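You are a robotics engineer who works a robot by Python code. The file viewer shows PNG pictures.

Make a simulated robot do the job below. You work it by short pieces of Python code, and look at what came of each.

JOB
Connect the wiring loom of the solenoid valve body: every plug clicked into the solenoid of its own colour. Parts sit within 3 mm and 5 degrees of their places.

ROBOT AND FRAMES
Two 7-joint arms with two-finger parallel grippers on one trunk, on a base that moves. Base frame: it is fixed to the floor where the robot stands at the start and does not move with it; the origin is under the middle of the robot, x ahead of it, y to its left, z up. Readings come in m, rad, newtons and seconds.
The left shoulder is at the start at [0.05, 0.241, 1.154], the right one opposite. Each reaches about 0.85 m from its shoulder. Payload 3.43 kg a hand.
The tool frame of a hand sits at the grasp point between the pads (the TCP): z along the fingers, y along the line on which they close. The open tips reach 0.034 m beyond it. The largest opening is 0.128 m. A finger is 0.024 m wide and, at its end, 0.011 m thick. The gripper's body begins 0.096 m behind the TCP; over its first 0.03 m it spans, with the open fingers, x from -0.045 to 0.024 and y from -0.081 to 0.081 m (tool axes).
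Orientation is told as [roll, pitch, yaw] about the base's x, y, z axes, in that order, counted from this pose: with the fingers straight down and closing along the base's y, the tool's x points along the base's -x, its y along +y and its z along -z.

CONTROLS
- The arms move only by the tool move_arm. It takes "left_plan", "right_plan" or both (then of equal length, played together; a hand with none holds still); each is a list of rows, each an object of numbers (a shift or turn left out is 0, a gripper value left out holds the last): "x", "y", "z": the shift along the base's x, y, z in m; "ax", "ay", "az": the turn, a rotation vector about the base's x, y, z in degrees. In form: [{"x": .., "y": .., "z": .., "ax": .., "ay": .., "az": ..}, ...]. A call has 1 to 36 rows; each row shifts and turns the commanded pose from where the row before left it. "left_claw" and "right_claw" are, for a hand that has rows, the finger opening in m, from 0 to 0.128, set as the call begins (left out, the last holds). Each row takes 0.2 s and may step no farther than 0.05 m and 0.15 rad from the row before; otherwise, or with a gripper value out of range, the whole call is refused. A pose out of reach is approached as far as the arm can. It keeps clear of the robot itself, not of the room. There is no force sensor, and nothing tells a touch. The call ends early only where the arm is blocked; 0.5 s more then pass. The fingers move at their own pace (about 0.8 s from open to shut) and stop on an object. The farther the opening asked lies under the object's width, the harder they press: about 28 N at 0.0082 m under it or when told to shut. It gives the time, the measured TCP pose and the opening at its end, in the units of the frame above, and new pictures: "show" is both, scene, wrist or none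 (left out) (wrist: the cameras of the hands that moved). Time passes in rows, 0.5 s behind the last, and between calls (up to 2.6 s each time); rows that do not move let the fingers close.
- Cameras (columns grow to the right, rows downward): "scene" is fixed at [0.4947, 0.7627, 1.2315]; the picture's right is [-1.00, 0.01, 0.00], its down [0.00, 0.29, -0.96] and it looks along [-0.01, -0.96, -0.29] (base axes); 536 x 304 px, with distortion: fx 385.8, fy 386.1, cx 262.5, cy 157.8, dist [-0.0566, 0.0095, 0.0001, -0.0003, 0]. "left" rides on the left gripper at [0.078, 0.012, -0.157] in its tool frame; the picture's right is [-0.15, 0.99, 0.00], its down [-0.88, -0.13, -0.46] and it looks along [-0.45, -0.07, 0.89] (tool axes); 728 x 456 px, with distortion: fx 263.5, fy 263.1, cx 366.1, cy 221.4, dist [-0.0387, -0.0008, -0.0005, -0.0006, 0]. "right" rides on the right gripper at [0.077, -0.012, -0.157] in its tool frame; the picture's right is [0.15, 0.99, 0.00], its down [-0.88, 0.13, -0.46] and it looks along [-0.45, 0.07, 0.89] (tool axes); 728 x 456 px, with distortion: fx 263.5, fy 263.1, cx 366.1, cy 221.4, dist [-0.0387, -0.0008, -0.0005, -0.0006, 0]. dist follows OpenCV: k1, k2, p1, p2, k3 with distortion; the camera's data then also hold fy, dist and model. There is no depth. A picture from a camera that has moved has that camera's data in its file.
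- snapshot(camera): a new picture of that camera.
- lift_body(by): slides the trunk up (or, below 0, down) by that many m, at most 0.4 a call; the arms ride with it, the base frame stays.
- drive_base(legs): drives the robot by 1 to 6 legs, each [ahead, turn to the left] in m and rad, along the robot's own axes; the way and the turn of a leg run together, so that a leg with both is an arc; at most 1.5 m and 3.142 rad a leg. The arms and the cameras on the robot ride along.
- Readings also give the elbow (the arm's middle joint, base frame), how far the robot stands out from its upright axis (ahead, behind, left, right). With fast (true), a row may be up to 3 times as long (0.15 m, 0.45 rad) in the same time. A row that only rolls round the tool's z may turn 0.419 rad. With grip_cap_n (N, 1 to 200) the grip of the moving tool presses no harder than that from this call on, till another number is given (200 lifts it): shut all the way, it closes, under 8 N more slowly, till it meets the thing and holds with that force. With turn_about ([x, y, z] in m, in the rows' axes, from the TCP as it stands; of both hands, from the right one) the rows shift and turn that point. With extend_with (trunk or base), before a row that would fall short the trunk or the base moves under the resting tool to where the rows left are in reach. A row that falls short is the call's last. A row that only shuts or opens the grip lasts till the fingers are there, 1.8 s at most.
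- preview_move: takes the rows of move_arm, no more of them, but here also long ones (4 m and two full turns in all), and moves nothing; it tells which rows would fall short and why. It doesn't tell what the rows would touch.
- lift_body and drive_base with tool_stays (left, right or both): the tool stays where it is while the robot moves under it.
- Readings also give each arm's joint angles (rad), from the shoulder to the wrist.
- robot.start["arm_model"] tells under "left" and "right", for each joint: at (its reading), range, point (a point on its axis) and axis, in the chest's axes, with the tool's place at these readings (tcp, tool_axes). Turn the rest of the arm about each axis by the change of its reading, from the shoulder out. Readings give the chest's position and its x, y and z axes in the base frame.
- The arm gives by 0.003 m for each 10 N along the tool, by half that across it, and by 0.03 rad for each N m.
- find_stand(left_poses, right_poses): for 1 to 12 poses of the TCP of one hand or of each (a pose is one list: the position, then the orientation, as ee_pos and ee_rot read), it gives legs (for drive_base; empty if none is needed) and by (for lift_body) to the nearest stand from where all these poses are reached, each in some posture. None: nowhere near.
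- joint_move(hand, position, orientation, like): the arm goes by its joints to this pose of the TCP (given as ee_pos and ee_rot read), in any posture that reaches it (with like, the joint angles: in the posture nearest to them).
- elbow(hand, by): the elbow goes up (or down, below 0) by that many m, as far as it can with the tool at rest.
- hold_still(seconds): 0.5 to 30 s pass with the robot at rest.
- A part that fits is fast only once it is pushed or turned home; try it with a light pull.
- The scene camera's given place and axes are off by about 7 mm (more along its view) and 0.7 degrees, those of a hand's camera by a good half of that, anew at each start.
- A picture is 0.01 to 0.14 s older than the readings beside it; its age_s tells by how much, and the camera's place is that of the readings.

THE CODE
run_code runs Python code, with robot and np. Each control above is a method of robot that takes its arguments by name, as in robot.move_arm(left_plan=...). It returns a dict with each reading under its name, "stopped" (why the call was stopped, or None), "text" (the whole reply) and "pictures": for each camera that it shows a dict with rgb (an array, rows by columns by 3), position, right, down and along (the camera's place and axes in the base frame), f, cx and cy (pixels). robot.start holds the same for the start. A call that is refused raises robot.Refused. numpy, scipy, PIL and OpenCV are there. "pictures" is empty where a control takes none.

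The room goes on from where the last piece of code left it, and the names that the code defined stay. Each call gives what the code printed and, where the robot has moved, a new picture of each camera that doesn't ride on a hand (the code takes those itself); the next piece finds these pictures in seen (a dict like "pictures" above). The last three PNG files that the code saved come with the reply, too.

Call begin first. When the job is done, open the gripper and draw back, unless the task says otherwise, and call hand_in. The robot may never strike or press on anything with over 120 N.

Request:
begin()

```text
The code runs in /workdir/runs/start0.
clock: 0.0
left_ee_pos: [0.3449, 0.1451, 1.1283]
left_ee_rot: [0.0, -0.001, 0.0]
left_width: 0.1278
left_joint angles: [1.92, 0.658, -1.246, 1.955, 2.059, -1.939, 1.436]
left_elbow: [0.2886, 0.4145, 1.249]
right_ee_pos: [0.3457, -0.1407, 1.1837]
right_ee_rot: [-0.001, 0.002, 0.001]
right_width: 0.1279
right_joint angles: [2.049, 0.6, -1.25, 1.803, 2.145, -2.011, 1.401]
right_elbow: [0.2811, -0.4017, 1.281]
trunk travel left (down, up): [-0.325, 0.076]
robot x, y, heading: [0.0007, 0.0012, -0.001]
stands out: [0.39, 0.28, 0.482, 0.467]
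chest position: [0.0002, 0.0006, 1.1534]
chest axes: [[1.0, 0.0, 0.0], [0.0, 1.0, 0.0], [0.0, 0.0, 1.0]]
at 0 s; pictures: scene
```

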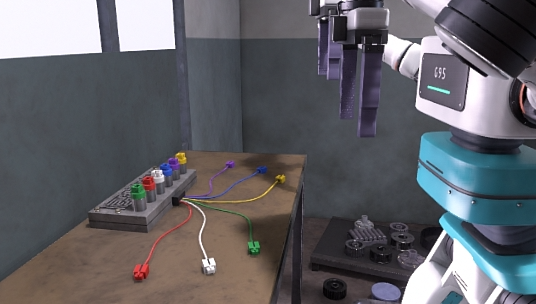

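```python
from PIL import Image
import cv2, json
print(robot.start.keys())
print(robot.start['text'])
print(robot.start['arm_model'])
def save(p,name,scale=1,crop=None):
    im=Image.fromarray(p['rgb'])
    if crop: im=im.crop(crop)
    if scale!=1: im=im.resize((int(im.width*scale),int(im.height*scale)),Image.BICUBIC)
    im.save(name)
L=robot.snapshot(camera='left'); R=robot.snapshot(camera='right')
print(L.keys()); print({k:v for k,v in L['pictures']['left'].items() if k!='rgb'})
save(L['pictures']['left'],'l.png',2); save(R['pictures']['right'],'r.png',2)
save(robot.start['pictures']['scene'],'s.png',4,(60,120,330,304))
```

```text
dict_keys(['stopped', 'text', 'clock', 'left_ee_pos', 'left_ee_rot', 'left_width', 'left_joint angles', 'left_elbow', 'right_ee_pos', 'right_ee_rot', 'right_width', 'right_joint angles', 'right_elbow', 'trunk travel left (down, up)', 'robot x, y, heading', 'stands out', 'chest position', 'chest axes', 'pictures', 'arm_model'])
clock: 0.0
left_ee_pos: [0.3449, 0.1451, 1.1283]
left_ee_rot: [0.0, -0.001, 0.0]
left_width: 0.1278
left_joint angles: [1.92, 0.658, -1.246, 1.955, 2.059, -1.939, 1.436]
left_elbow: [0.2886, 0.4145, 1.249]
right_ee_pos: [0.3457, -0.1407, 1.1837]
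right_ee_rot: [-0.001, 0.002, 0.001]
right_width: 0.1279
right_joint angles: [2.049, 0.6, -1.25, 1.803, 2.145, -2.011, 1.401]
right_elbow: [0.2811, -0.4017, 1.281]
trunk travel left (down, up): [-0.325, 0.076]
robot x, y, heading: [0.0007, 0.0012, -0.001]
stands out: [0.39, 0.28, 0.482, 0.467]
chest position: [0.0002, 0.0006, 1.1534]
chest axes: [[1.0, 0.0, 0.0], [0.0, 1.0, 0.0], [0.0, 0.0, 1.0]]
{'left': {'at': [1.92004, 0.65747, -1.24634, 1.95459, 2.05914, -1.93906, 1.43658], 'range': [[-1.15192, 2.96706], [-0.40143, 2.56563], [-2.56563, 2.56563], [0.03491, 2.51327], [-2.86234, 2.86234], [-2.00713, 2.00713], [-3.00197, 3.00197]], 'point': [[0.05, 0.1768, 0.0], [0.05, 0.2412, 0.0], [0.1192, 0.298, 0.0252], [0.2893, 0.4156, 0.0939], [0.3183, 0.3325, 0.1372], [0.3438, 0.1439, 0.2107], [0.3438, 0.1439, 0.1557]], 'axis': [[0.0, -1.0, 0.0], [-0.3422, 0.0, 0.9396], [-0.7438, -0.6111, -0.2709], [0.5074, -0.2524, -0.8239], [-0.1249, 0.9245, -0.3601], [-0.991, -0.1339, 0.0002], [0.0002, 0.0001, 1.0]], 'slides': [False, False, False, False, False, False, False], 'tcp': [0.3438, 0.1439, -0.0253], 'tool_axes': [[-1.0, 0.0, 0.0002], [0.0, 1.0, -0.0001], [-0.0002, -0.0001, -1.0]]}, 'right': {'at': [2.04884, 0.59987, -1.24913, 1.80275, 2.14484, -2.0101, 1.40132], 'range': [[-1.15192, 2.96706], [-0.40143, 2.56563], [-2.56563, 2.56563], [0.03491, 2.51327], [-2.86234, 2.86234], [-2.00713, 2.00713], [-3.00197, 3.00197]], 'point': [[0.05, -0.1767, 0.0], [0.05, -0.2411, 0.0], [0.1182, -0.2936, 0.0353], [0.2838, -0.4005, 0.1283], [0.3142, -0.3222, 0.1789], [0.3454, -0.1403, 0.2658], [0.3454, -0.1403, 0.2108]], 'axis': [[0.0, -1.0, 0.0], [0.4601, 0.0, -0.8879], [0.7329, -0.5645, 0.3798], [-0.5949, -0.2609, 0.7603], [0.1527, 0.8919, 0.4256], [0.9857, -0.1684, -0.0007], [-0.0006, 0.0005, -1.0]],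 'slides': [False, False, False, False, False, False, False], 'tcp': [0.3452, -0.1402, 0.0298], 'tool_axes': [[-1.0, -0.0003, 0.0006], [-0.0003, 1.0, 0.0005], [-0.0006, 0.0005, -1.0]]}}
dict_keys(['stopped', 'text', 'taken', 'pictures'])
{'position': array([0.2667, 0.155 , 1.2864]), 'right': array([1.464e-01, 9.892e-01, 5.000e-04]), 'down': array([ 0.8804, -0.1305,  0.4559]), 'along': array([ 0.4511, -0.0662, -0.89  ]), 'f': 263.5, 'cx': 366.1, 'cy': 221.4, 'fy': 263.1, 'dist': array([-0.0387, -0.0008, -0.0005, -0.0006,  0.    ]), 'model': 'radial', 'age_s': 0.022}
at 0 s; pictures: l.png, r.png, s.png
```

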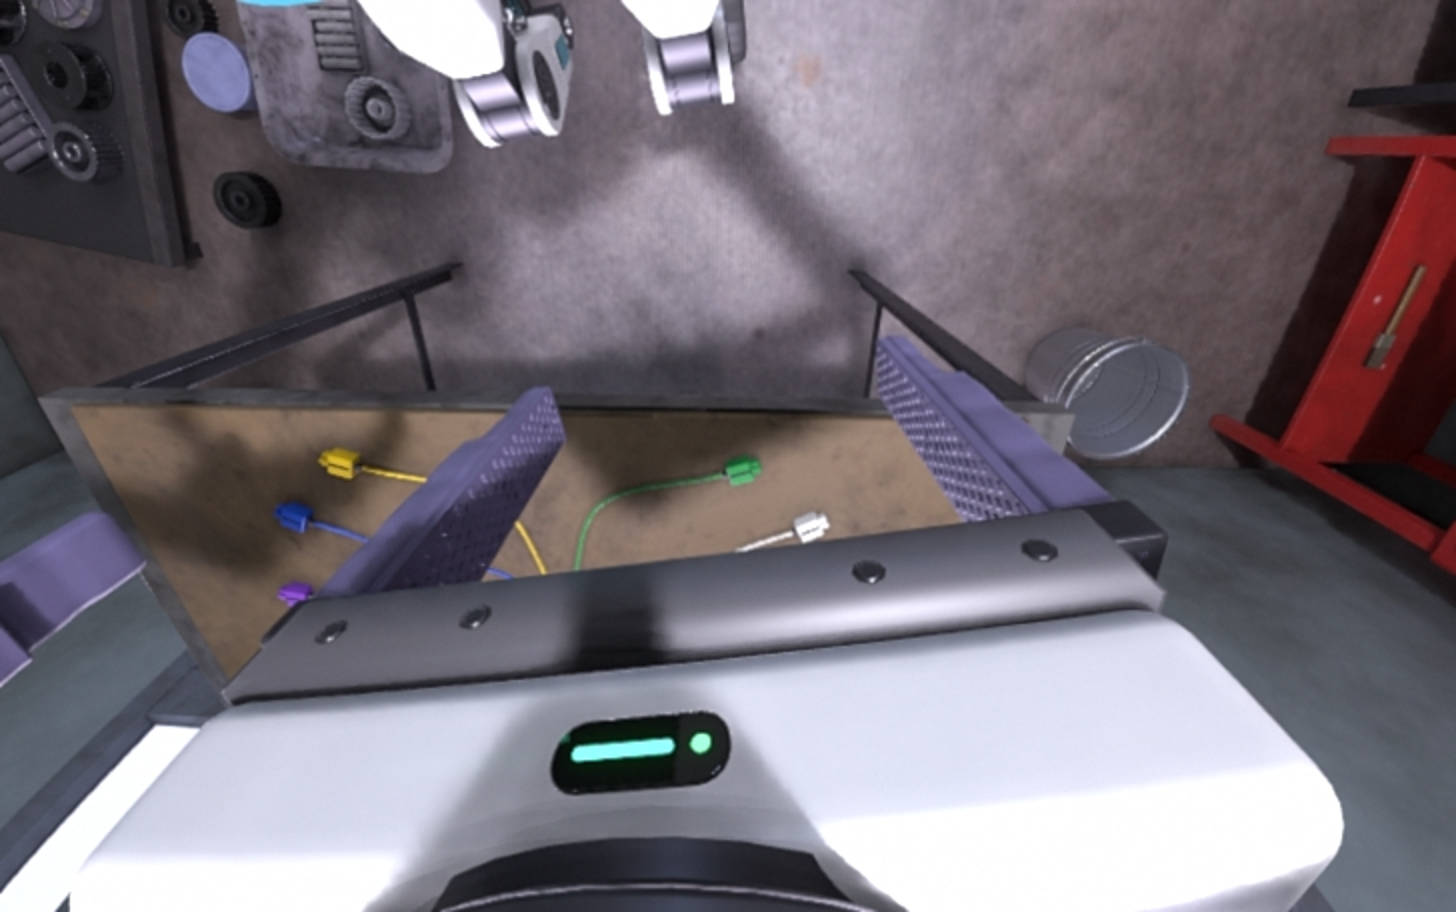

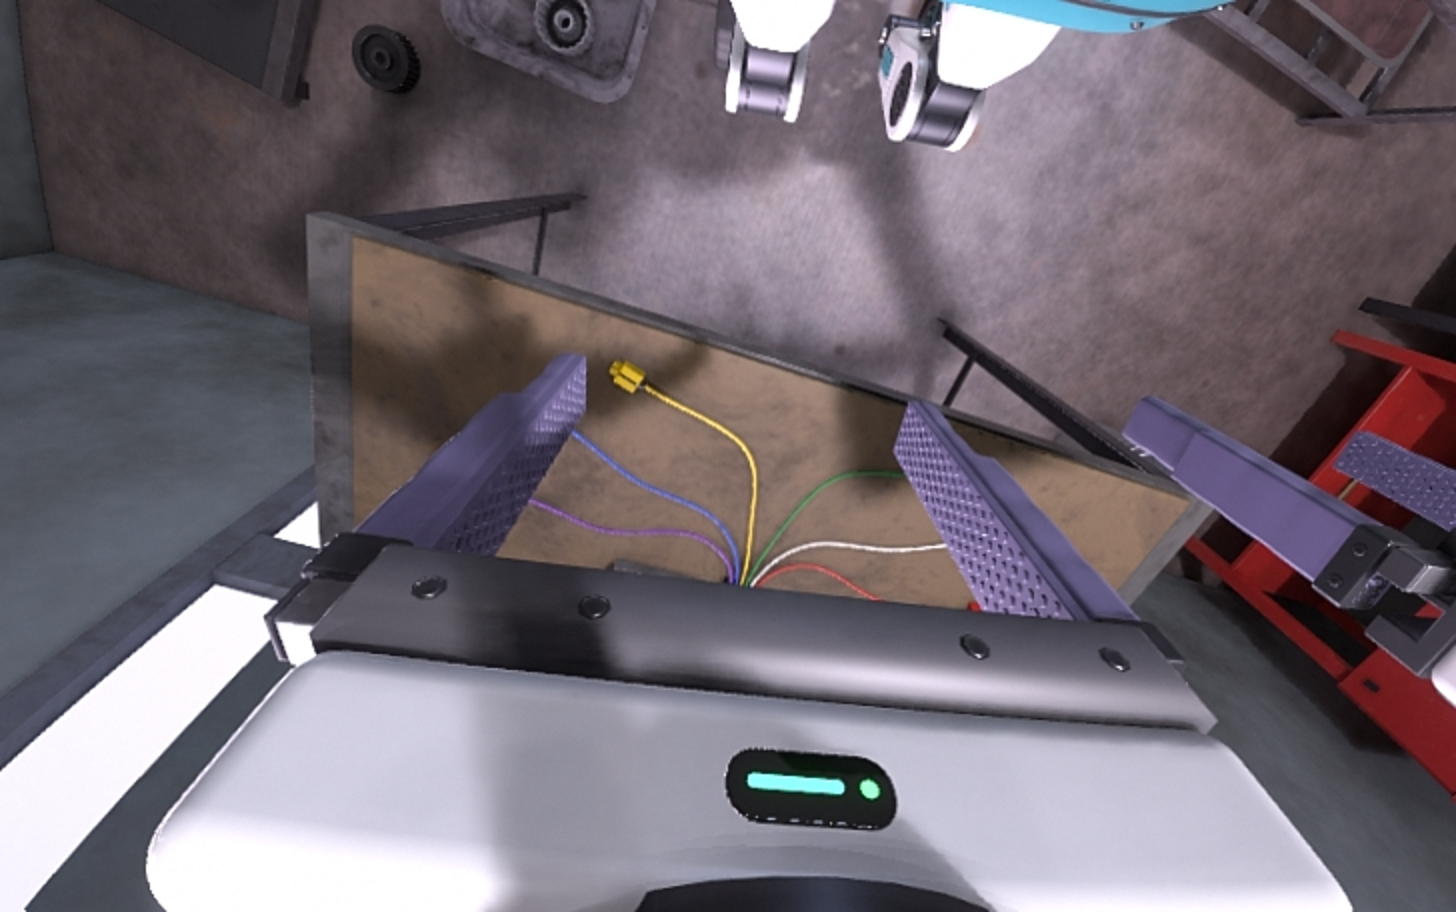

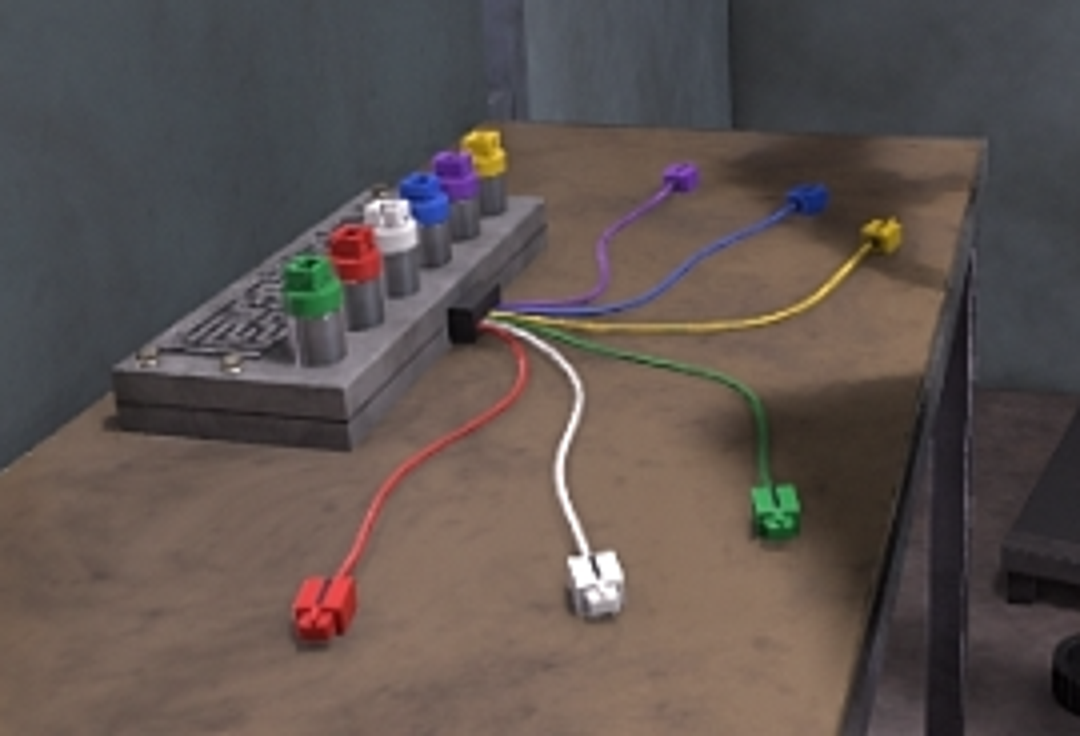

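```python
from scipy.spatial.transform import Rotation as Rot
def KD(p):
    K=np.array([[p['f'],0,p['cx']],[0,p.get('fy',p['f']),p['cy']],[0,0,1.]]); return K,np.array(p.get('dist',np.zeros(5)),float)
def camR(p): return np.array([p['right'],p['down'],p['along']],float).T
def ray(p,uv):
    K,D=KD(p); n=cv2.undistortPointsIter(np.array([[uv]],float),K,D,None,None,(3,50,1e-9))[0,0]
    d=camR(p)@np.array([n[0],n[1],1]); return np.array(p['position'],float),d/np.linalg.norm(d)
def proj(p,X):
    K,D=KD(p); X=np.atleast_2d(np.array(X,float)); Y=(X-p['position'])@camR(p)
    return cv2.projectPoints(Y,np.zeros(3),np.zeros(3),K,D)[0][:,0]
def tri(obs):
    A=np.zeros((3,3));b=np.zeros(3)
    for p,uv in obs:
        o,d=ray(p,uv);M=np.eye(3)-np.outer(d,d);A+=M;b+=M@o
    X=np.linalg.solve(A,b)
    return X,[np.round(proj(p,X)[0]-uv,1) for p,uv in obs]
def onz(p,uv,z):
    o,d=ray(p,uv);return o+d*(z-o[2])/d[2]
S0=robot.start['pictures']['scene'];L0=L['pictures']['left'];R0=R['pictures']['right']
s=lambda x,y:(60+x/4-.4,120+y/4-.4)
np.set_printoptions(precision=4,suppress=True,linewidth=150)
print('yellow',tri([(S0,s(882,235)),(L0,(170,231.5)),(R0,(313.5,188))]))
print('green',tri([(S0,s(776,510)),(L0,(371,235.5))]))
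print('white',tri([(S0,s(596,582)),(L0,(405,263))]))
print('blue',tri([(S0,s(808,199)),(L0,(147,258))]))
print('purple',tri([(S0,s(681,178)),(L0,(148,297))]))
```

```text
yellow (array([ 0.4385, -0.2207,  0.8831]), [array([-2.1, -1.9]), array([ 2.2, -1. ]), array([ 0. , -3.2])])
green (array([0.5041, 0.1295, 0.871 ]), [array([-1.2, -0.9]), array([ 0.3, -1.5])])
white (array([0.5791, 0.1856, 0.8677]), [array([-0.4, -0.3]), array([ 0.1, -0.5])])
blue (array([ 0.4848, -0.2993,  0.8805]), [array([-1.1, -1. ]), array([ 0.6, -2.1])])
purple (array([ 0.5795, -0.3535,  0.8793]), [array([-0.7, -0.8]), array([ 0.6, -1.6])])
at 0 s; pictures: none, as the robot has not moved
```

```python
for n,uv in dict(red=(324,605),corner_bl=(115,430),corner_br=(350,448),corner_far=(547,245),gland=(465,345),tabfar1=(986,140),tabnear=(845,735),tabback=(0,470),tabback2=(490,123)).items():
    print(n,onz(S0,s(*uv),0.865))
for n,uv in dict(g=(320,362),r=(362,325),w=(400,293),b=(433,263),p=(465,235),y=(492,211)).items():
    print(n,onz(S0,s(*uv),0.90))
print(robot.move_arm.__doc__)
print(robot.preview_move(left_plan=[dict(x=0.3,y=-0.05,z=-0.03)])['text'])
print(robot.find_stand(left_poses=[[0.7,0,0.98,0,0,0],[0.5,0.13,0.88,0,0,0]],right_poses=[[0.7,-0.1,0.98,0,0,0]]))
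```

```text
red [0.6913 0.1996 0.865 ]
corner_bl [0.847  0.0389 0.865 ]
corner_br [0.7183 0.0587 0.865 ]
corner_far [ 0.6625 -0.2391  0.865 ]
gland [ 0.6854 -0.0696  0.865 ]
tabfar1 [ 0.3282 -0.4928  0.865 ]
tabnear [0.4754 0.2858 0.865 ]
tabback [0.8868 0.0825 0.865 ]
tabback2 [ 0.7599 -0.5529  0.865 ]
g [0.7381 0.0311 0.9   ]
r [ 0.7291 -0.0174  0.9   ]
w [ 0.7194 -0.0641  0.9   ]
b [ 0.711  -0.1125  0.9   ]
p [ 0.7016 -0.1624  0.9   ]
y [ 0.693  -0.2095  0.9   ]
None
left hand would fall short: row 1 (row 1: the arm is stretched; short by 0.027 m and 0.0 rad; no clear posture reaches the last pose from here; it does with the base 0.1 m ahead and 0.0 to the left; it does with the tool turned by [0.0, -0.524, 0.0] rad about the base axes; with extend_with the robot looks for a place from which the rows are in reach)
{'stopped': None, 'text': 'legs: [[0.0, -0.321], [0.2372, 0.0], [0.0, 0.321]]\nby: 0.0', 'legs': [[0.0, -0.321], [0.2372, 0.0], [0.0, 0.321]], 'by': 0.0, 'pictures': {}}
at 0 s; pictures: scene
```

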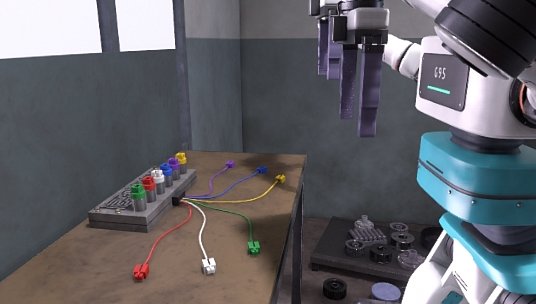

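```python
RD=np.diag([-1.,1,-1])
def e2R(e): return Rot.from_euler('xyz',e).as_matrix()@RD
def R2e(R): return Rot.from_matrix(R@RD).as_euler('xyz')
ST=dict(robot.start)
def upd(r):
    for k,v in r.items():
        if k not in('pictures','text'): ST[k]=v
    if r.get('stopped'): print('STOPPED',r['stopped'])
    return r
def pose(h): return np.array(ST[h+'_ee_pos'],float),e2R(ST[h+'_ee_rot'])
def rows_between(p0,R0,p1,R1,step=0.03,astep=0.12,nmin=1):
    rv=Rot.from_matrix(R1@R0.T).as_rotvec(); d=np.array(p1)-p0
    n=max(nmin,int(np.ceil(np.linalg.norm(d)/step)),int(np.ceil(np.linalg.norm(rv)/astep)))
    a=np.degrees(rv)/n; d=d/n
    return [dict(x=float(d[0]),y=float(d[1]),z=float(d[2]),ax=float(a[0]),ay=float(a[1]),az=float(a[2])) for _ in range(n)]
def run_rows(h,rows,claw=None,**kw):
    r=None
    for i in range(0,len(rows),36):
        a={h+'_plan':rows[i:i+36]}
        if claw is not None: a[h+'_claw']=float(claw)
        r=upd(robot.move_arm(**a,**kw))
        if r.get('stopped'): print(r['text']); break
    return r
def goto(h,p,R=None,step=0.03,astep=0.12,claw=None,nmin=1,**kw):
    p0,R0=pose(h)
    if R is None:R=R0
    r=run_rows(h,rows_between(p0,R0,np.array(p,float),R,step,astep,nmin),claw,**kw)
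    p1,R1=pose(h)
    print(h,'at',p1,'err mm',np.round((p1-p)*1000,1),'rot err deg',np.round(np.degrees(Rot.from_matrix(R1@R.T).as_rotvec()),2),'w',ST[h+'_width'])
    return r
def snap(c): 
    p=robot.snapshot(camera=c)['pictures'][c]
    if c!='scene': p['tool']=pose(c)
    return p
r=goto('left',[0.58,0.10,1.06],e2R([0,-0.5,-0.19]))
print(r['text'])
P1=snap('left'); save(P1,'l.png',2)
```

```text
left at [0.5776 0.0983 1.0588] err mm [-2.4 -1.7 -1.2] rot err deg [ 0.32  0.05 -0.24] w 0.1278
clock: 2.3
left_ee_pos: [0.5776, 0.0983, 1.0588]
left_ee_rot: [0.006, -0.498, -0.197]
left_width: 0.1278
left_joint angles: [1.794, 0.518, -1.518, 1.623, 1.375, -1.424, 0.93]
left_elbow: [0.3212, 0.377, 1.2176]
right_ee_pos: [0.3456, -0.1407, 1.1838]
right_ee_rot: [-0.001, 0.002, 0.001]
right_width: 0.1279
right_joint angles: [2.047, 0.6, -1.25, 1.805, 2.143, -2.009, 1.401]
right_elbow: [0.2823, -0.4004, 1.2818]
left joints allow a turn about the tool's z of: [3.84, -2.094]
trunk travel left (down, up): [-0.325, 0.076]
robot x, y, heading: [0.0007, 0.0012, -0.001]
stands out: [0.618, 0.28, 0.438, 0.467]
chest position: [0.0008, 0.0013, 1.1538]
chest axes: [[1.0, 0.0, 0.0001], [0.0, 1.0, 0.0001], [-0.0001, -0.0001, 1.0]]
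at 2 s; pictures: scene, l.png
```

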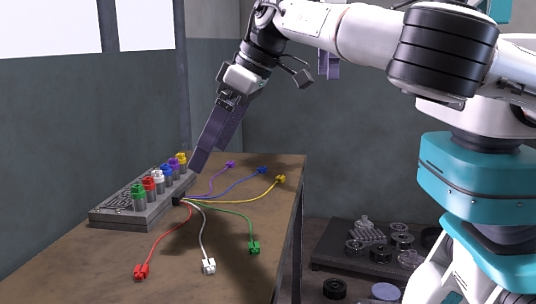

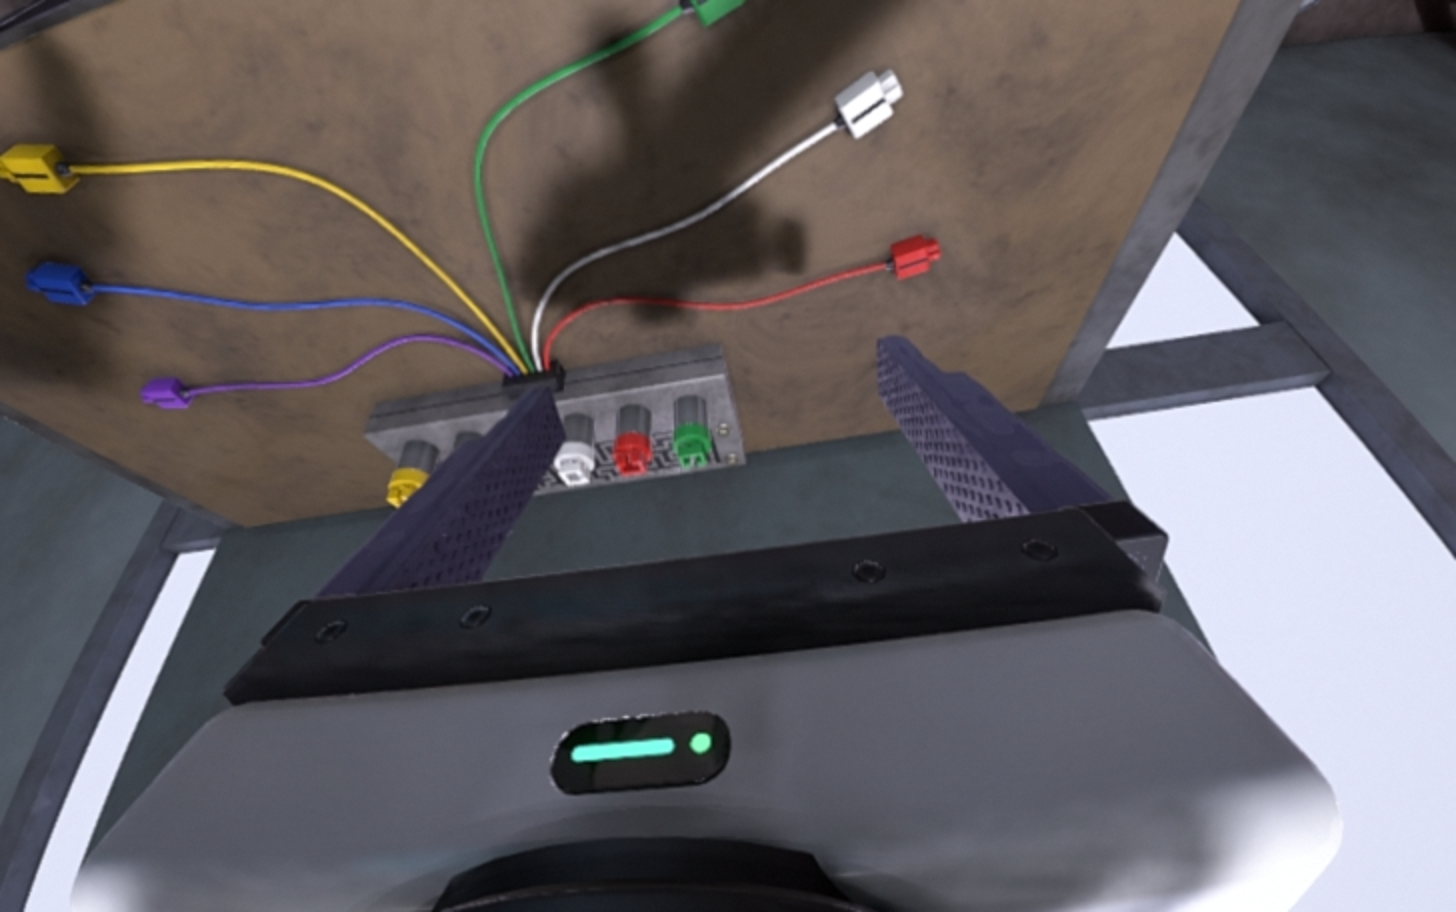

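```python
h=lambda x,y:(x/2-.25,y/2-.25)
print('bench corners',onz(L0,h(42,398),0.865),onz(L0,h(1073,412),0.865),onz(R0,h(308,214),0.865),onz(R0,h(1208,503),0.865))
print('leg feet',onz(L0,h(455,268),0),onz(L0,h(855,272),0),onz(R0,h(580,198),0),onz(R0,h(943,322),0))
print('wheel fronts',onz(L0,h(695,105),0.1),onz(R0,h(762,118),0.1),onz(L0,h(510,138),0.1))
print('knee?',tri([(L0,h(510,138)),(R0,h(762,118))]),tri([(L0,h(695,105)),(R0,h(925,145))]))
print('torso',onz(S0,(419,170),0.98),onz(S0,(404,290),0.7))
for n,a,b in [('white',s(596,582),h(865,103)),('red',s(324,605),h(912,257)),('yellow',s(882,235),h(35,168)),('blue',s(808,199),h(58,283)),('purple',s(681,178),h(165,393)),('gs',s(308,262),h(694,455)),('rs',s(352,232),h(632,462)),('ws',s(388,207),h(574,472))]:
    print(n,tri([(S0,a),(P1,b)]))
```

```text
bench corners [ 0.3395 -0.5056  0.865 ] [0.4938 0.4271 0.865 ] [ 0.3433 -0.5023  0.865 ] [0.5057 0.4248 0.865 ]
leg feet [ 0.3595 -0.5236  0.    ] [0.5105 0.412  0.    ] [ 0.3616 -0.4915  0.    ] [0.5191 0.4384 0.    ]
wheel fronts [0.1323 0.1024 0.1   ] [ 0.1508 -0.1037  0.1   ] [ 0.1308 -0.2696  0.1   ]
knee? (array([ 0.1848, -0.1192,  0.5204]), [array([0.7, 2.5]), array([ 0.5, -2.4])]) (array([0.18  , 0.1193, 0.484 ]), [array([0.2, 1.8]), array([ 0.5, -1.6])])
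torso [0.1601 0.0179 0.98  ] [0.1651 0.0325 0.7   ]
white (array([0.5804, 0.1851, 0.8679]), [array([-1.2, -0.6]), array([-0.2, -2.4])])
red (array([0.6905, 0.2034, 0.868 ]), [array([-0.4, -0.3]), array([-0.1, -0.6])])
yellow (array([ 0.4394, -0.2204,  0.8795]), [array([-2.5, -0.6]), array([-5.9, -6.5])])
blue (array([ 0.4871, -0.2883,  0.8837]), [array([-1.8, -0.8]), array([-3.4, -4.6])])
purple (array([ 0.579 , -0.3352,  0.8852]), [array([-1. , -0.9]), array([-1. , -2.6])])
gs (array([0.7408, 0.0227, 0.9502]), [array([0.5, 0.8]), array([0.1, 1.4])])
rs (array([ 0.7301, -0.0218,  0.9504]), [array([0.5, 0.8]), array([0.1, 1.4])])
ws (array([ 0.7219, -0.0654,  0.9508]), [array([0.2, 0.4]), array([0.1, 0.7])])
at 2 s; pictures: none, as the robot has not moved
```

```python
goto('left',[0.45,0.16,1.12],e2R([0,-0.2,0]))
r=upd(robot.drive_base(legs=[[0,0.13],[0.155,0],[0,-0.305]]))
print(r['text'])
```

```text
left at [0.4503 0.1631 1.1199] err mm [ 0.3  3.1 -0.1] rot err deg [-0.5  -0.17  0.24] w 0.1278
clock: 7.1
left_ee_pos: [0.6236, 0.0989, 1.1216]
left_ee_rot: [-0.005, -0.2, -0.174]
left_width: 0.1278
left_joint angles: [1.95, 0.677, -1.403, 1.791, 1.773, -1.808, 1.155]
left_elbow: [0.5087, 0.3823, 1.2513]
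right_ee_pos: [0.4665, -0.1793, 1.1834]
right_ee_rot: [-0.001, 0.0, -0.178]
right_width: 0.1279
right_joint angles: [2.047, 0.6, -1.248, 1.806, 2.145, -2.009, 1.403]
right_elbow: [0.3595, -0.4227, 1.2799]
trunk travel left (down, up): [-0.325, 0.076]
robot x, y, heading: [0.1527, 0.0202, -0.18]
stands out: [0.475, 0.28, 0.485, 0.467]
chest position: [0.1524, 0.0202, 1.1546]
chest axes: [[0.984, -0.178, 0.0], [0.178, 0.984, -0.0004], [0.0, 0.0004, 1.0]]
at 7 s; pictures: scene
```

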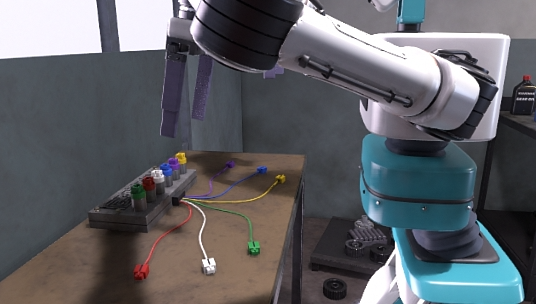

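```python
print(robot.preview_move(left_plan=rows_between(*pose('left'),np.array([0.745,-0.03,1.02]),e2R([0,0,-0.18]),1,1))['text'])
r=goto('left',[0.745,-0.03,1.02],e2R([0,0,-0.18]))
P2=snap('left'); save(P2,'l.png',2); save(P2,'l2.png',5,(220,110,500,290))
print(r['text'])
```

```text
every row is in reach
left at [ 0.7465 -0.0303  1.0181] err mm [ 1.5 -0.3 -1.9] rot err deg [ 0.12  0.04 -0.17] w 0.1278
clock: 8.9
left_ee_pos: [0.7465, -0.0303, 1.0181]
left_ee_rot: [0.002, 0.001, -0.183]
left_width: 0.1278
left_joint angles: [1.731, 0.042, -1.517, 0.744, 1.635, -1.733, 0.707]
left_elbow: [0.5465, 0.1882, 1.2083]
right_ee_pos: [0.4667, -0.1793, 1.1835]
right_ee_rot: [0.0, -0.001, -0.181]
right_width: 0.1279
right_joint angles: [2.049, 0.6, -1.25, 1.806, 2.145, -2.009, 1.403]
right_elbow: [0.3595, -0.4227, 1.2799]
left joints allow a turn about the tool's z of: [3.665, -2.269]
trunk travel left (down, up): [-0.325, 0.076]
robot x, y, heading: [0.1527, 0.0201, -0.18]
stands out: [0.642, 0.28, 0.299, 0.467]
chest position: [0.1522, 0.0198, 1.1546]
chest axes: [[0.984, -0.1784, 0.0001], [0.1784, 0.984, 0.0], [-0.0001, 0.0, 1.0]]
at 9 s; pictures: scene, l.png, l2.png
```

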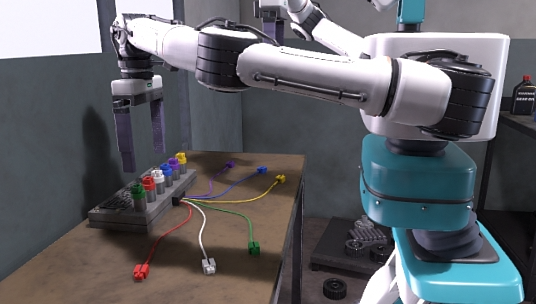

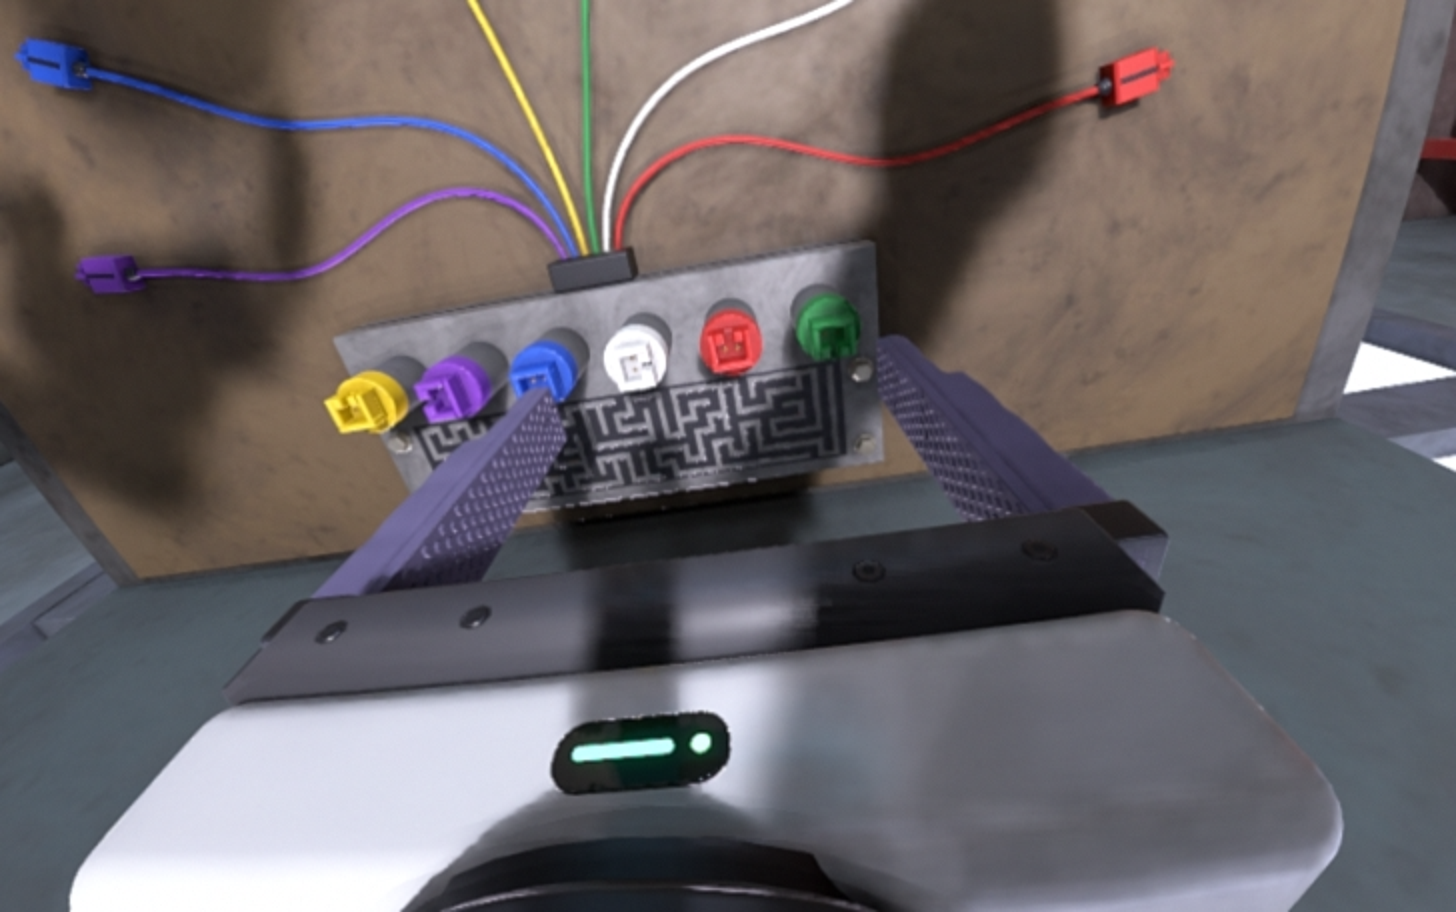

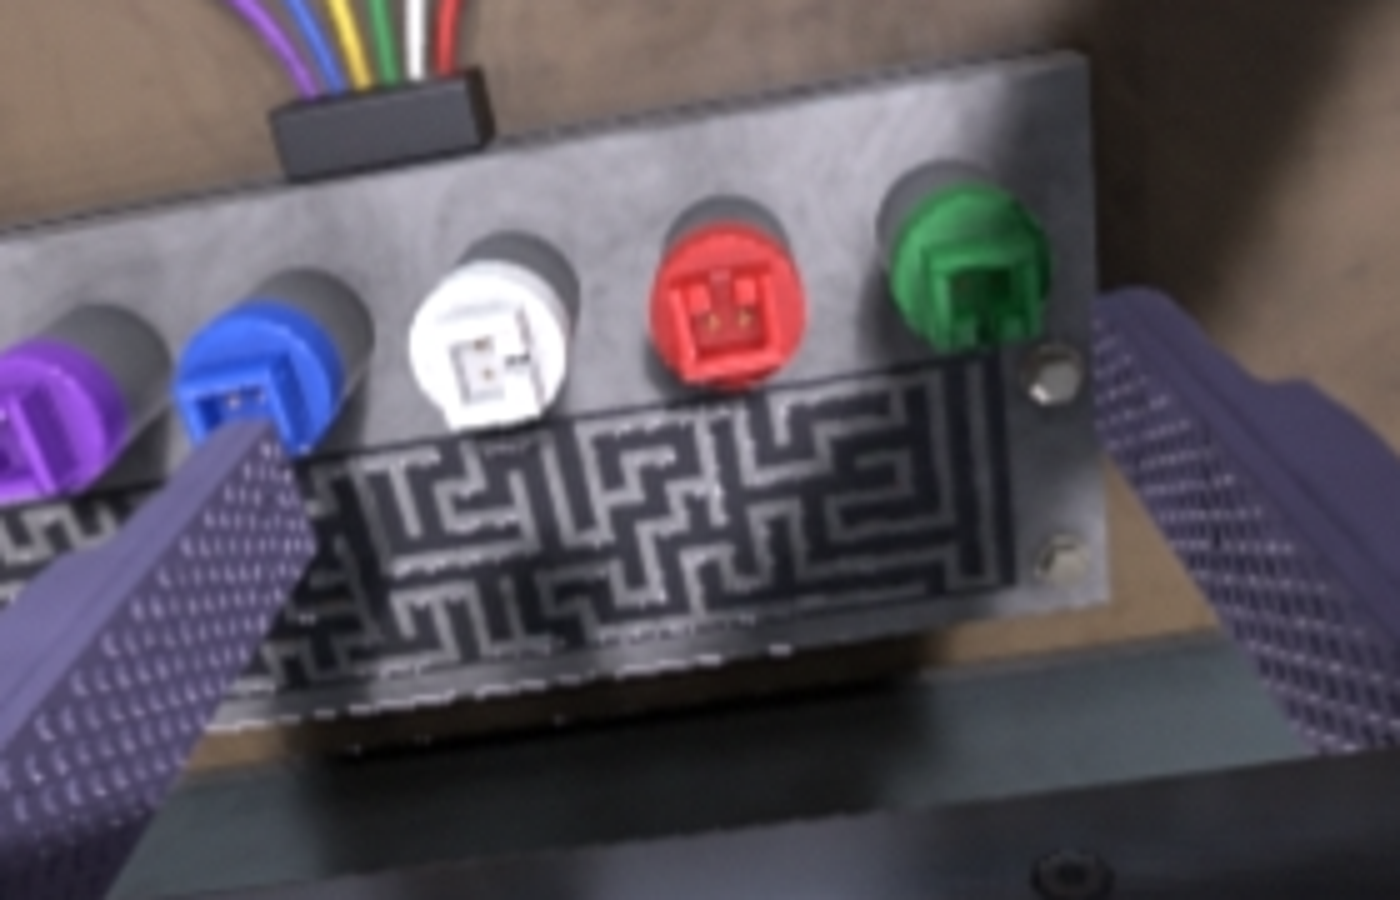

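```python
YAW=-0.18
nv=np.array([np.cos(YAW),np.sin(YAW),0]); tv=np.array([-np.sin(YAW),np.cos(YAW),0]); zv=np.array([0,0,1.])
def W(n,t,z): return n*nv+t*tv+z*zv
def T(X): X=np.array(X); return np.array([X@nv,X@tv,X[...,2]]).T
VL=[P2]
goto('right',W(0.48,-0.28,1.16))
def pv(h,p,R):
    t=robot.preview_move(**{h+'_plan':rows_between(*pose(h),np.array(p,float),R,1,1)})['text']
    return t
def vgo(h,p,R,**kw):
    t=pv(h,p,R)
    if 'every row is in reach' not in t: print('NO',t); return False
    goto(h,p,R,**kw); return True
if vgo('left',W(0.745,0.0,1.01),e2R([0,0,YAW])):
    VL.append(snap('left')); save(VL[-1],'l.png',2); save(VL[-1],'l2.png',5,(220,110,500,290))
```

```text
right at [ 0.423  -0.3625  1.1604] err mm [ 0.9 -1.1  0.4] rot err deg [0.19 0.08 0.06] w 0.1279
NO left hand would fall short: row 1 (row 1: the arm is stretched; short by 0.036 m and 0.0 rad; no clear posture reaches the last pose from here; it does with the base 0.1 m ahead and 0.0 to the left; it does with the tool turned by [-0.209, -0.157, 0.0] rad about the base axes; with extend_with the robot looks for a place from which the rows are in reach)
at 11 s; pictures: scene
```

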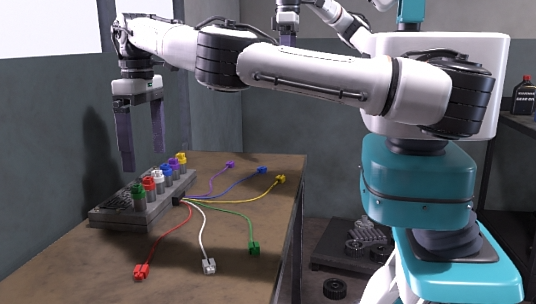

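```python
def E(roll,pitch,yaw): # degrees, in the bench frame
    return Rot.from_euler('z',YAW).as_matrix()@e2R(np.radians([roll,pitch,yaw]))
for (p,e) in [((0.73,0.16,1.01),(0,0,0)),((0.72,0.12,1.01),(0,0,-45)),((0.71,0.12,1.01),(0,0,-90)),((0.70,0.10,1.02),(-20,-10,-45)),((0.69,0.12,1.01),(0,-30,0)),((0.70,0.17,1.02),(15,-15,35)),((0.70,0.08,1.03),(-15,-10,0))]:
    if vgo('left',W(*p),E(*e)): VL.append(snap('left'))
def mosaic(ps,name,cols=2,scale=1,crop=None):
    ims=[p['rgb'] if isinstance(p,dict) else p for p in ps]
    if crop: ims=[i[crop[1]:crop[3],crop[0]:crop[2]] for i in ims]
    while len(ims)%cols: ims.append(np.zeros_like(ims[0]))
    M=np.vstack([np.hstack(ims[i:i+cols]) for i in range(0,len(ims),cols)])
    save(dict(rgb=M),name,scale)
mosaic(VL,'m.png',2,1,(0,0,728,310))
```

```text
left at [0.7487 0.0272 1.0077] err mm [ 1.8  0.5 -2.3] rot err deg [0.04 0.23 0.23] w 0.1278
left at [ 0.7255 -0.009   1.0117] err mm [-4.4  1.8  1.7] rot err deg [-0.03 -0.37 -0.26] w 0.1278
left at [ 0.7207 -0.0105  1.0116] err mm [ 0.7 -1.5  1.6] rot err deg [ 0.03  0.17 -0.01] w 0.1278
left at [ 0.706  -0.0283  1.0197] err mm [-0.6 -1.4 -0.3] rot err deg [-0.15  0.37  0.3 ] w 0.1278
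left at [ 0.7026 -0.0052  1.011 ] err mm [2.3 0.3 1. ] rot err deg [ 0.11 -0.22  0.09] w 0.1278
left at [0.7177 0.0423 1.0184] err mm [-1.4  0.4 -1.6] rot err deg [-0.2   0.46 -0.22] w 0.1278
left at [ 0.7049 -0.0467  1.0299] err mm [ 1.9 -0.1 -0.1] rot err deg [ 0.17 -0.29  0.32] w 0.1278
at 23 s; pictures: scene, m.png
```

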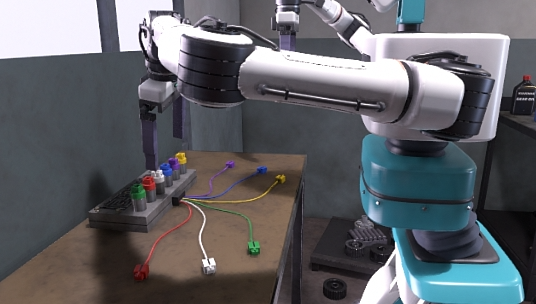

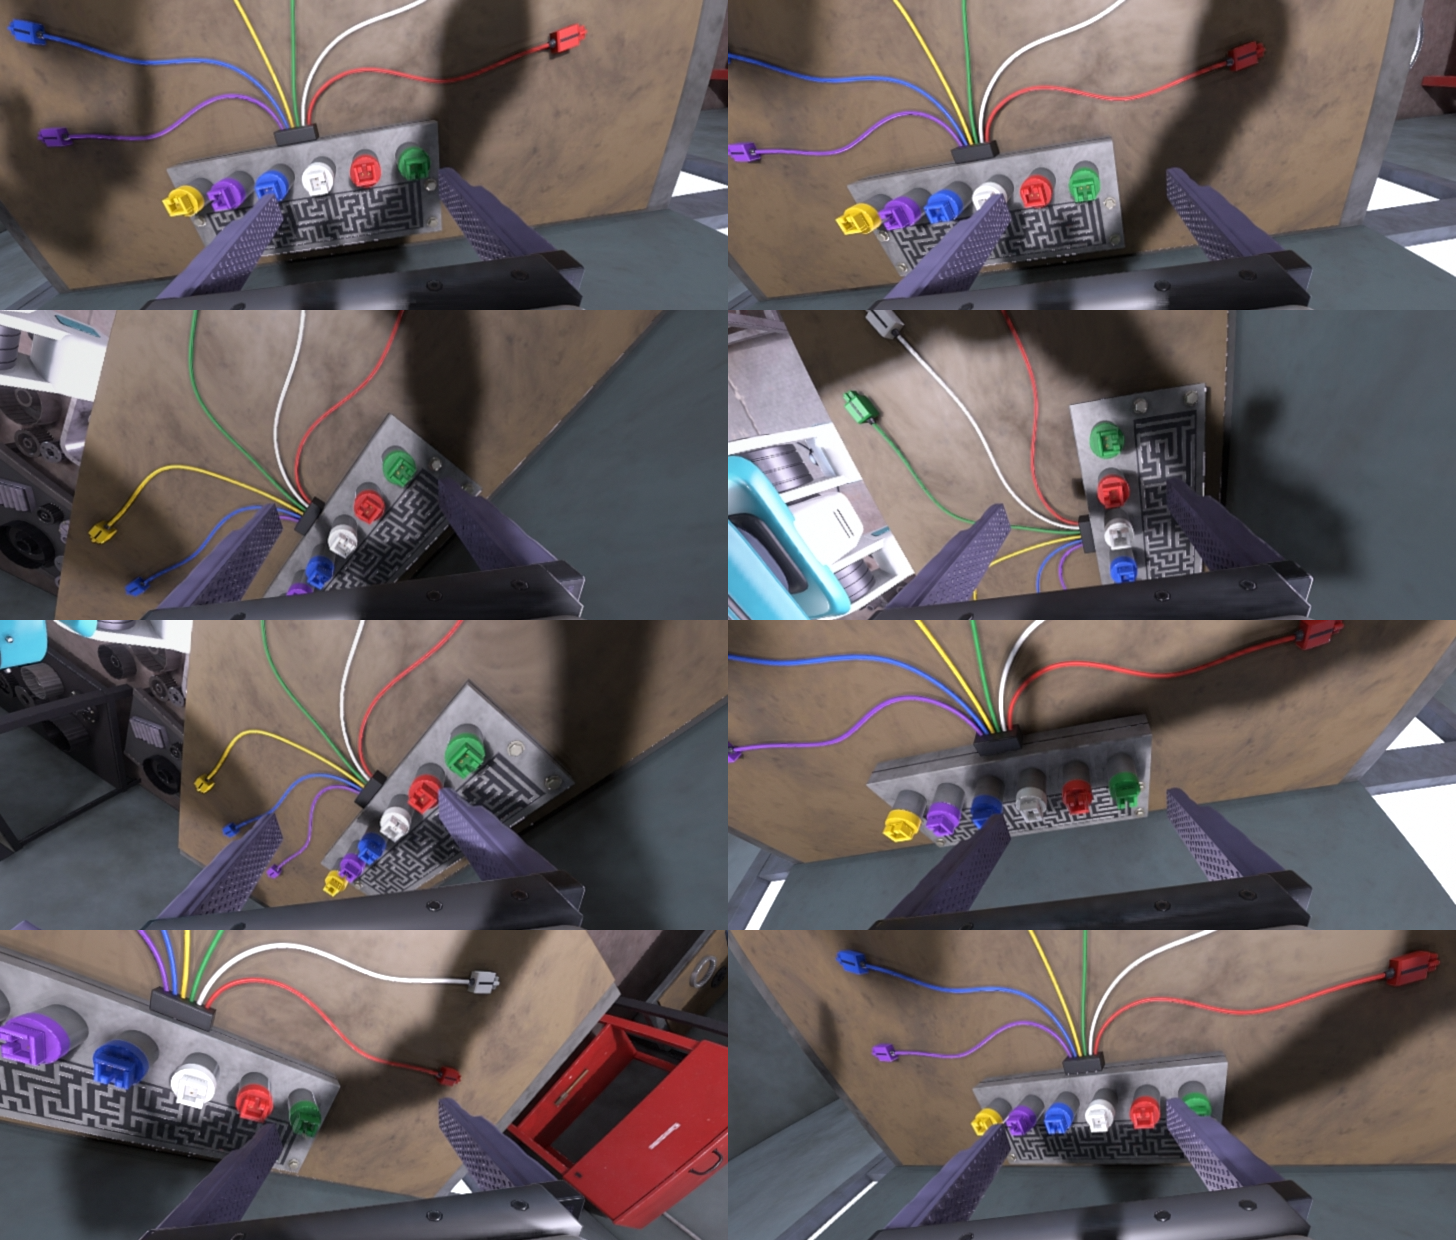

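```python
goto('left',W(0.62,0.2,1.10),E(0,-10,0))
goto('left',W(0.50,0.38,1.14),E(0,-10,0))
VR=[]
goto('right',W(0.62,-0.12,1.10),E(0,-10,0))
for (p,e) in [((0.73,-0.06,1.01),(0,0,0)),((0.735,-0.01,1.01),(0,0,0)),((0.72,-0.03,1.01),(0,0,45)),((0.71,-0.03,1.01),(0,0,90)),((0.70,-0.01,1.02),(20,-10,45)),((0.69,-0.02,1.01),(0,-30,0)),((0.70,-0.07,1.02),(-15,-15,-35)),((0.71,0.01,1.03),(15,-10,0))]:
    if vgo('right',W(*p),E(*e)): VR.append(snap('right'))
mosaic(VR,'m.png',2,1,(0,0,728,310))
save(VR[0],'r2.png',5,(280,110,560,290));save(VR[1],'r3.png',5,(220,110,500,290))
```

```text
left at [0.6438 0.0883 1.0989] err mm [-2.   2.5 -1.1] rot err deg [-0.46 -0.   -0.02] w 0.1278
left at [0.5605 0.2827 1.1406] err mm [ 0.5 -1.6  0.6] rot err deg [0.06 0.02 0.07] w 0.1278
right at [ 0.5845 -0.2273  1.0991] err mm [-4.   1.8 -0.9] rot err deg [-0.27  0.08 -0.22] w 0.1279
right at [ 0.7088 -0.1896  1.0109] err mm [1.3 0.1 0.9] rot err deg [0.38 0.16 0.17] w 0.1279
right at [ 0.7211 -0.1419  1.0116] err mm [-0.2 -0.5  1.6] rot err deg [-0.2  -0.14 -0.17] w 0.1279
right at [ 0.7051 -0.1596  1.0096] err mm [ 2.1 -1.2 -0.4] rot err deg [ 0.14  0.1  -0.02] w 0.1279
right at [ 0.6913 -0.1572  1.0098] err mm [-1.9 -0.6 -0.2] rot err deg [0.31 0.12 0.41] w 0.1279
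right at [ 0.6889 -0.134   1.019 ] err mm [ 2.   1.2 -1. ] rot err deg [-0.06  0.28 -0.52] w 0.1279
right at [ 0.6758 -0.1444  1.0118] err mm [ 0.5 -1.2  1.8] rot err deg [-0.35  0.04  0.14] w 0.1279
right at [ 0.6756 -0.1925  1.019 ] err mm [-0.6  1.7 -1. ] rot err deg [0.22 0.   0.43] w 0.1279
right at [ 0.7006 -0.1183  1.0326] err mm [ 0.3 -1.   2.6] rot err deg [-0.14  0.41 -0.61] w 0.1279
at 43 s; pictures: scene, m.png, r2.png, r3.png
```

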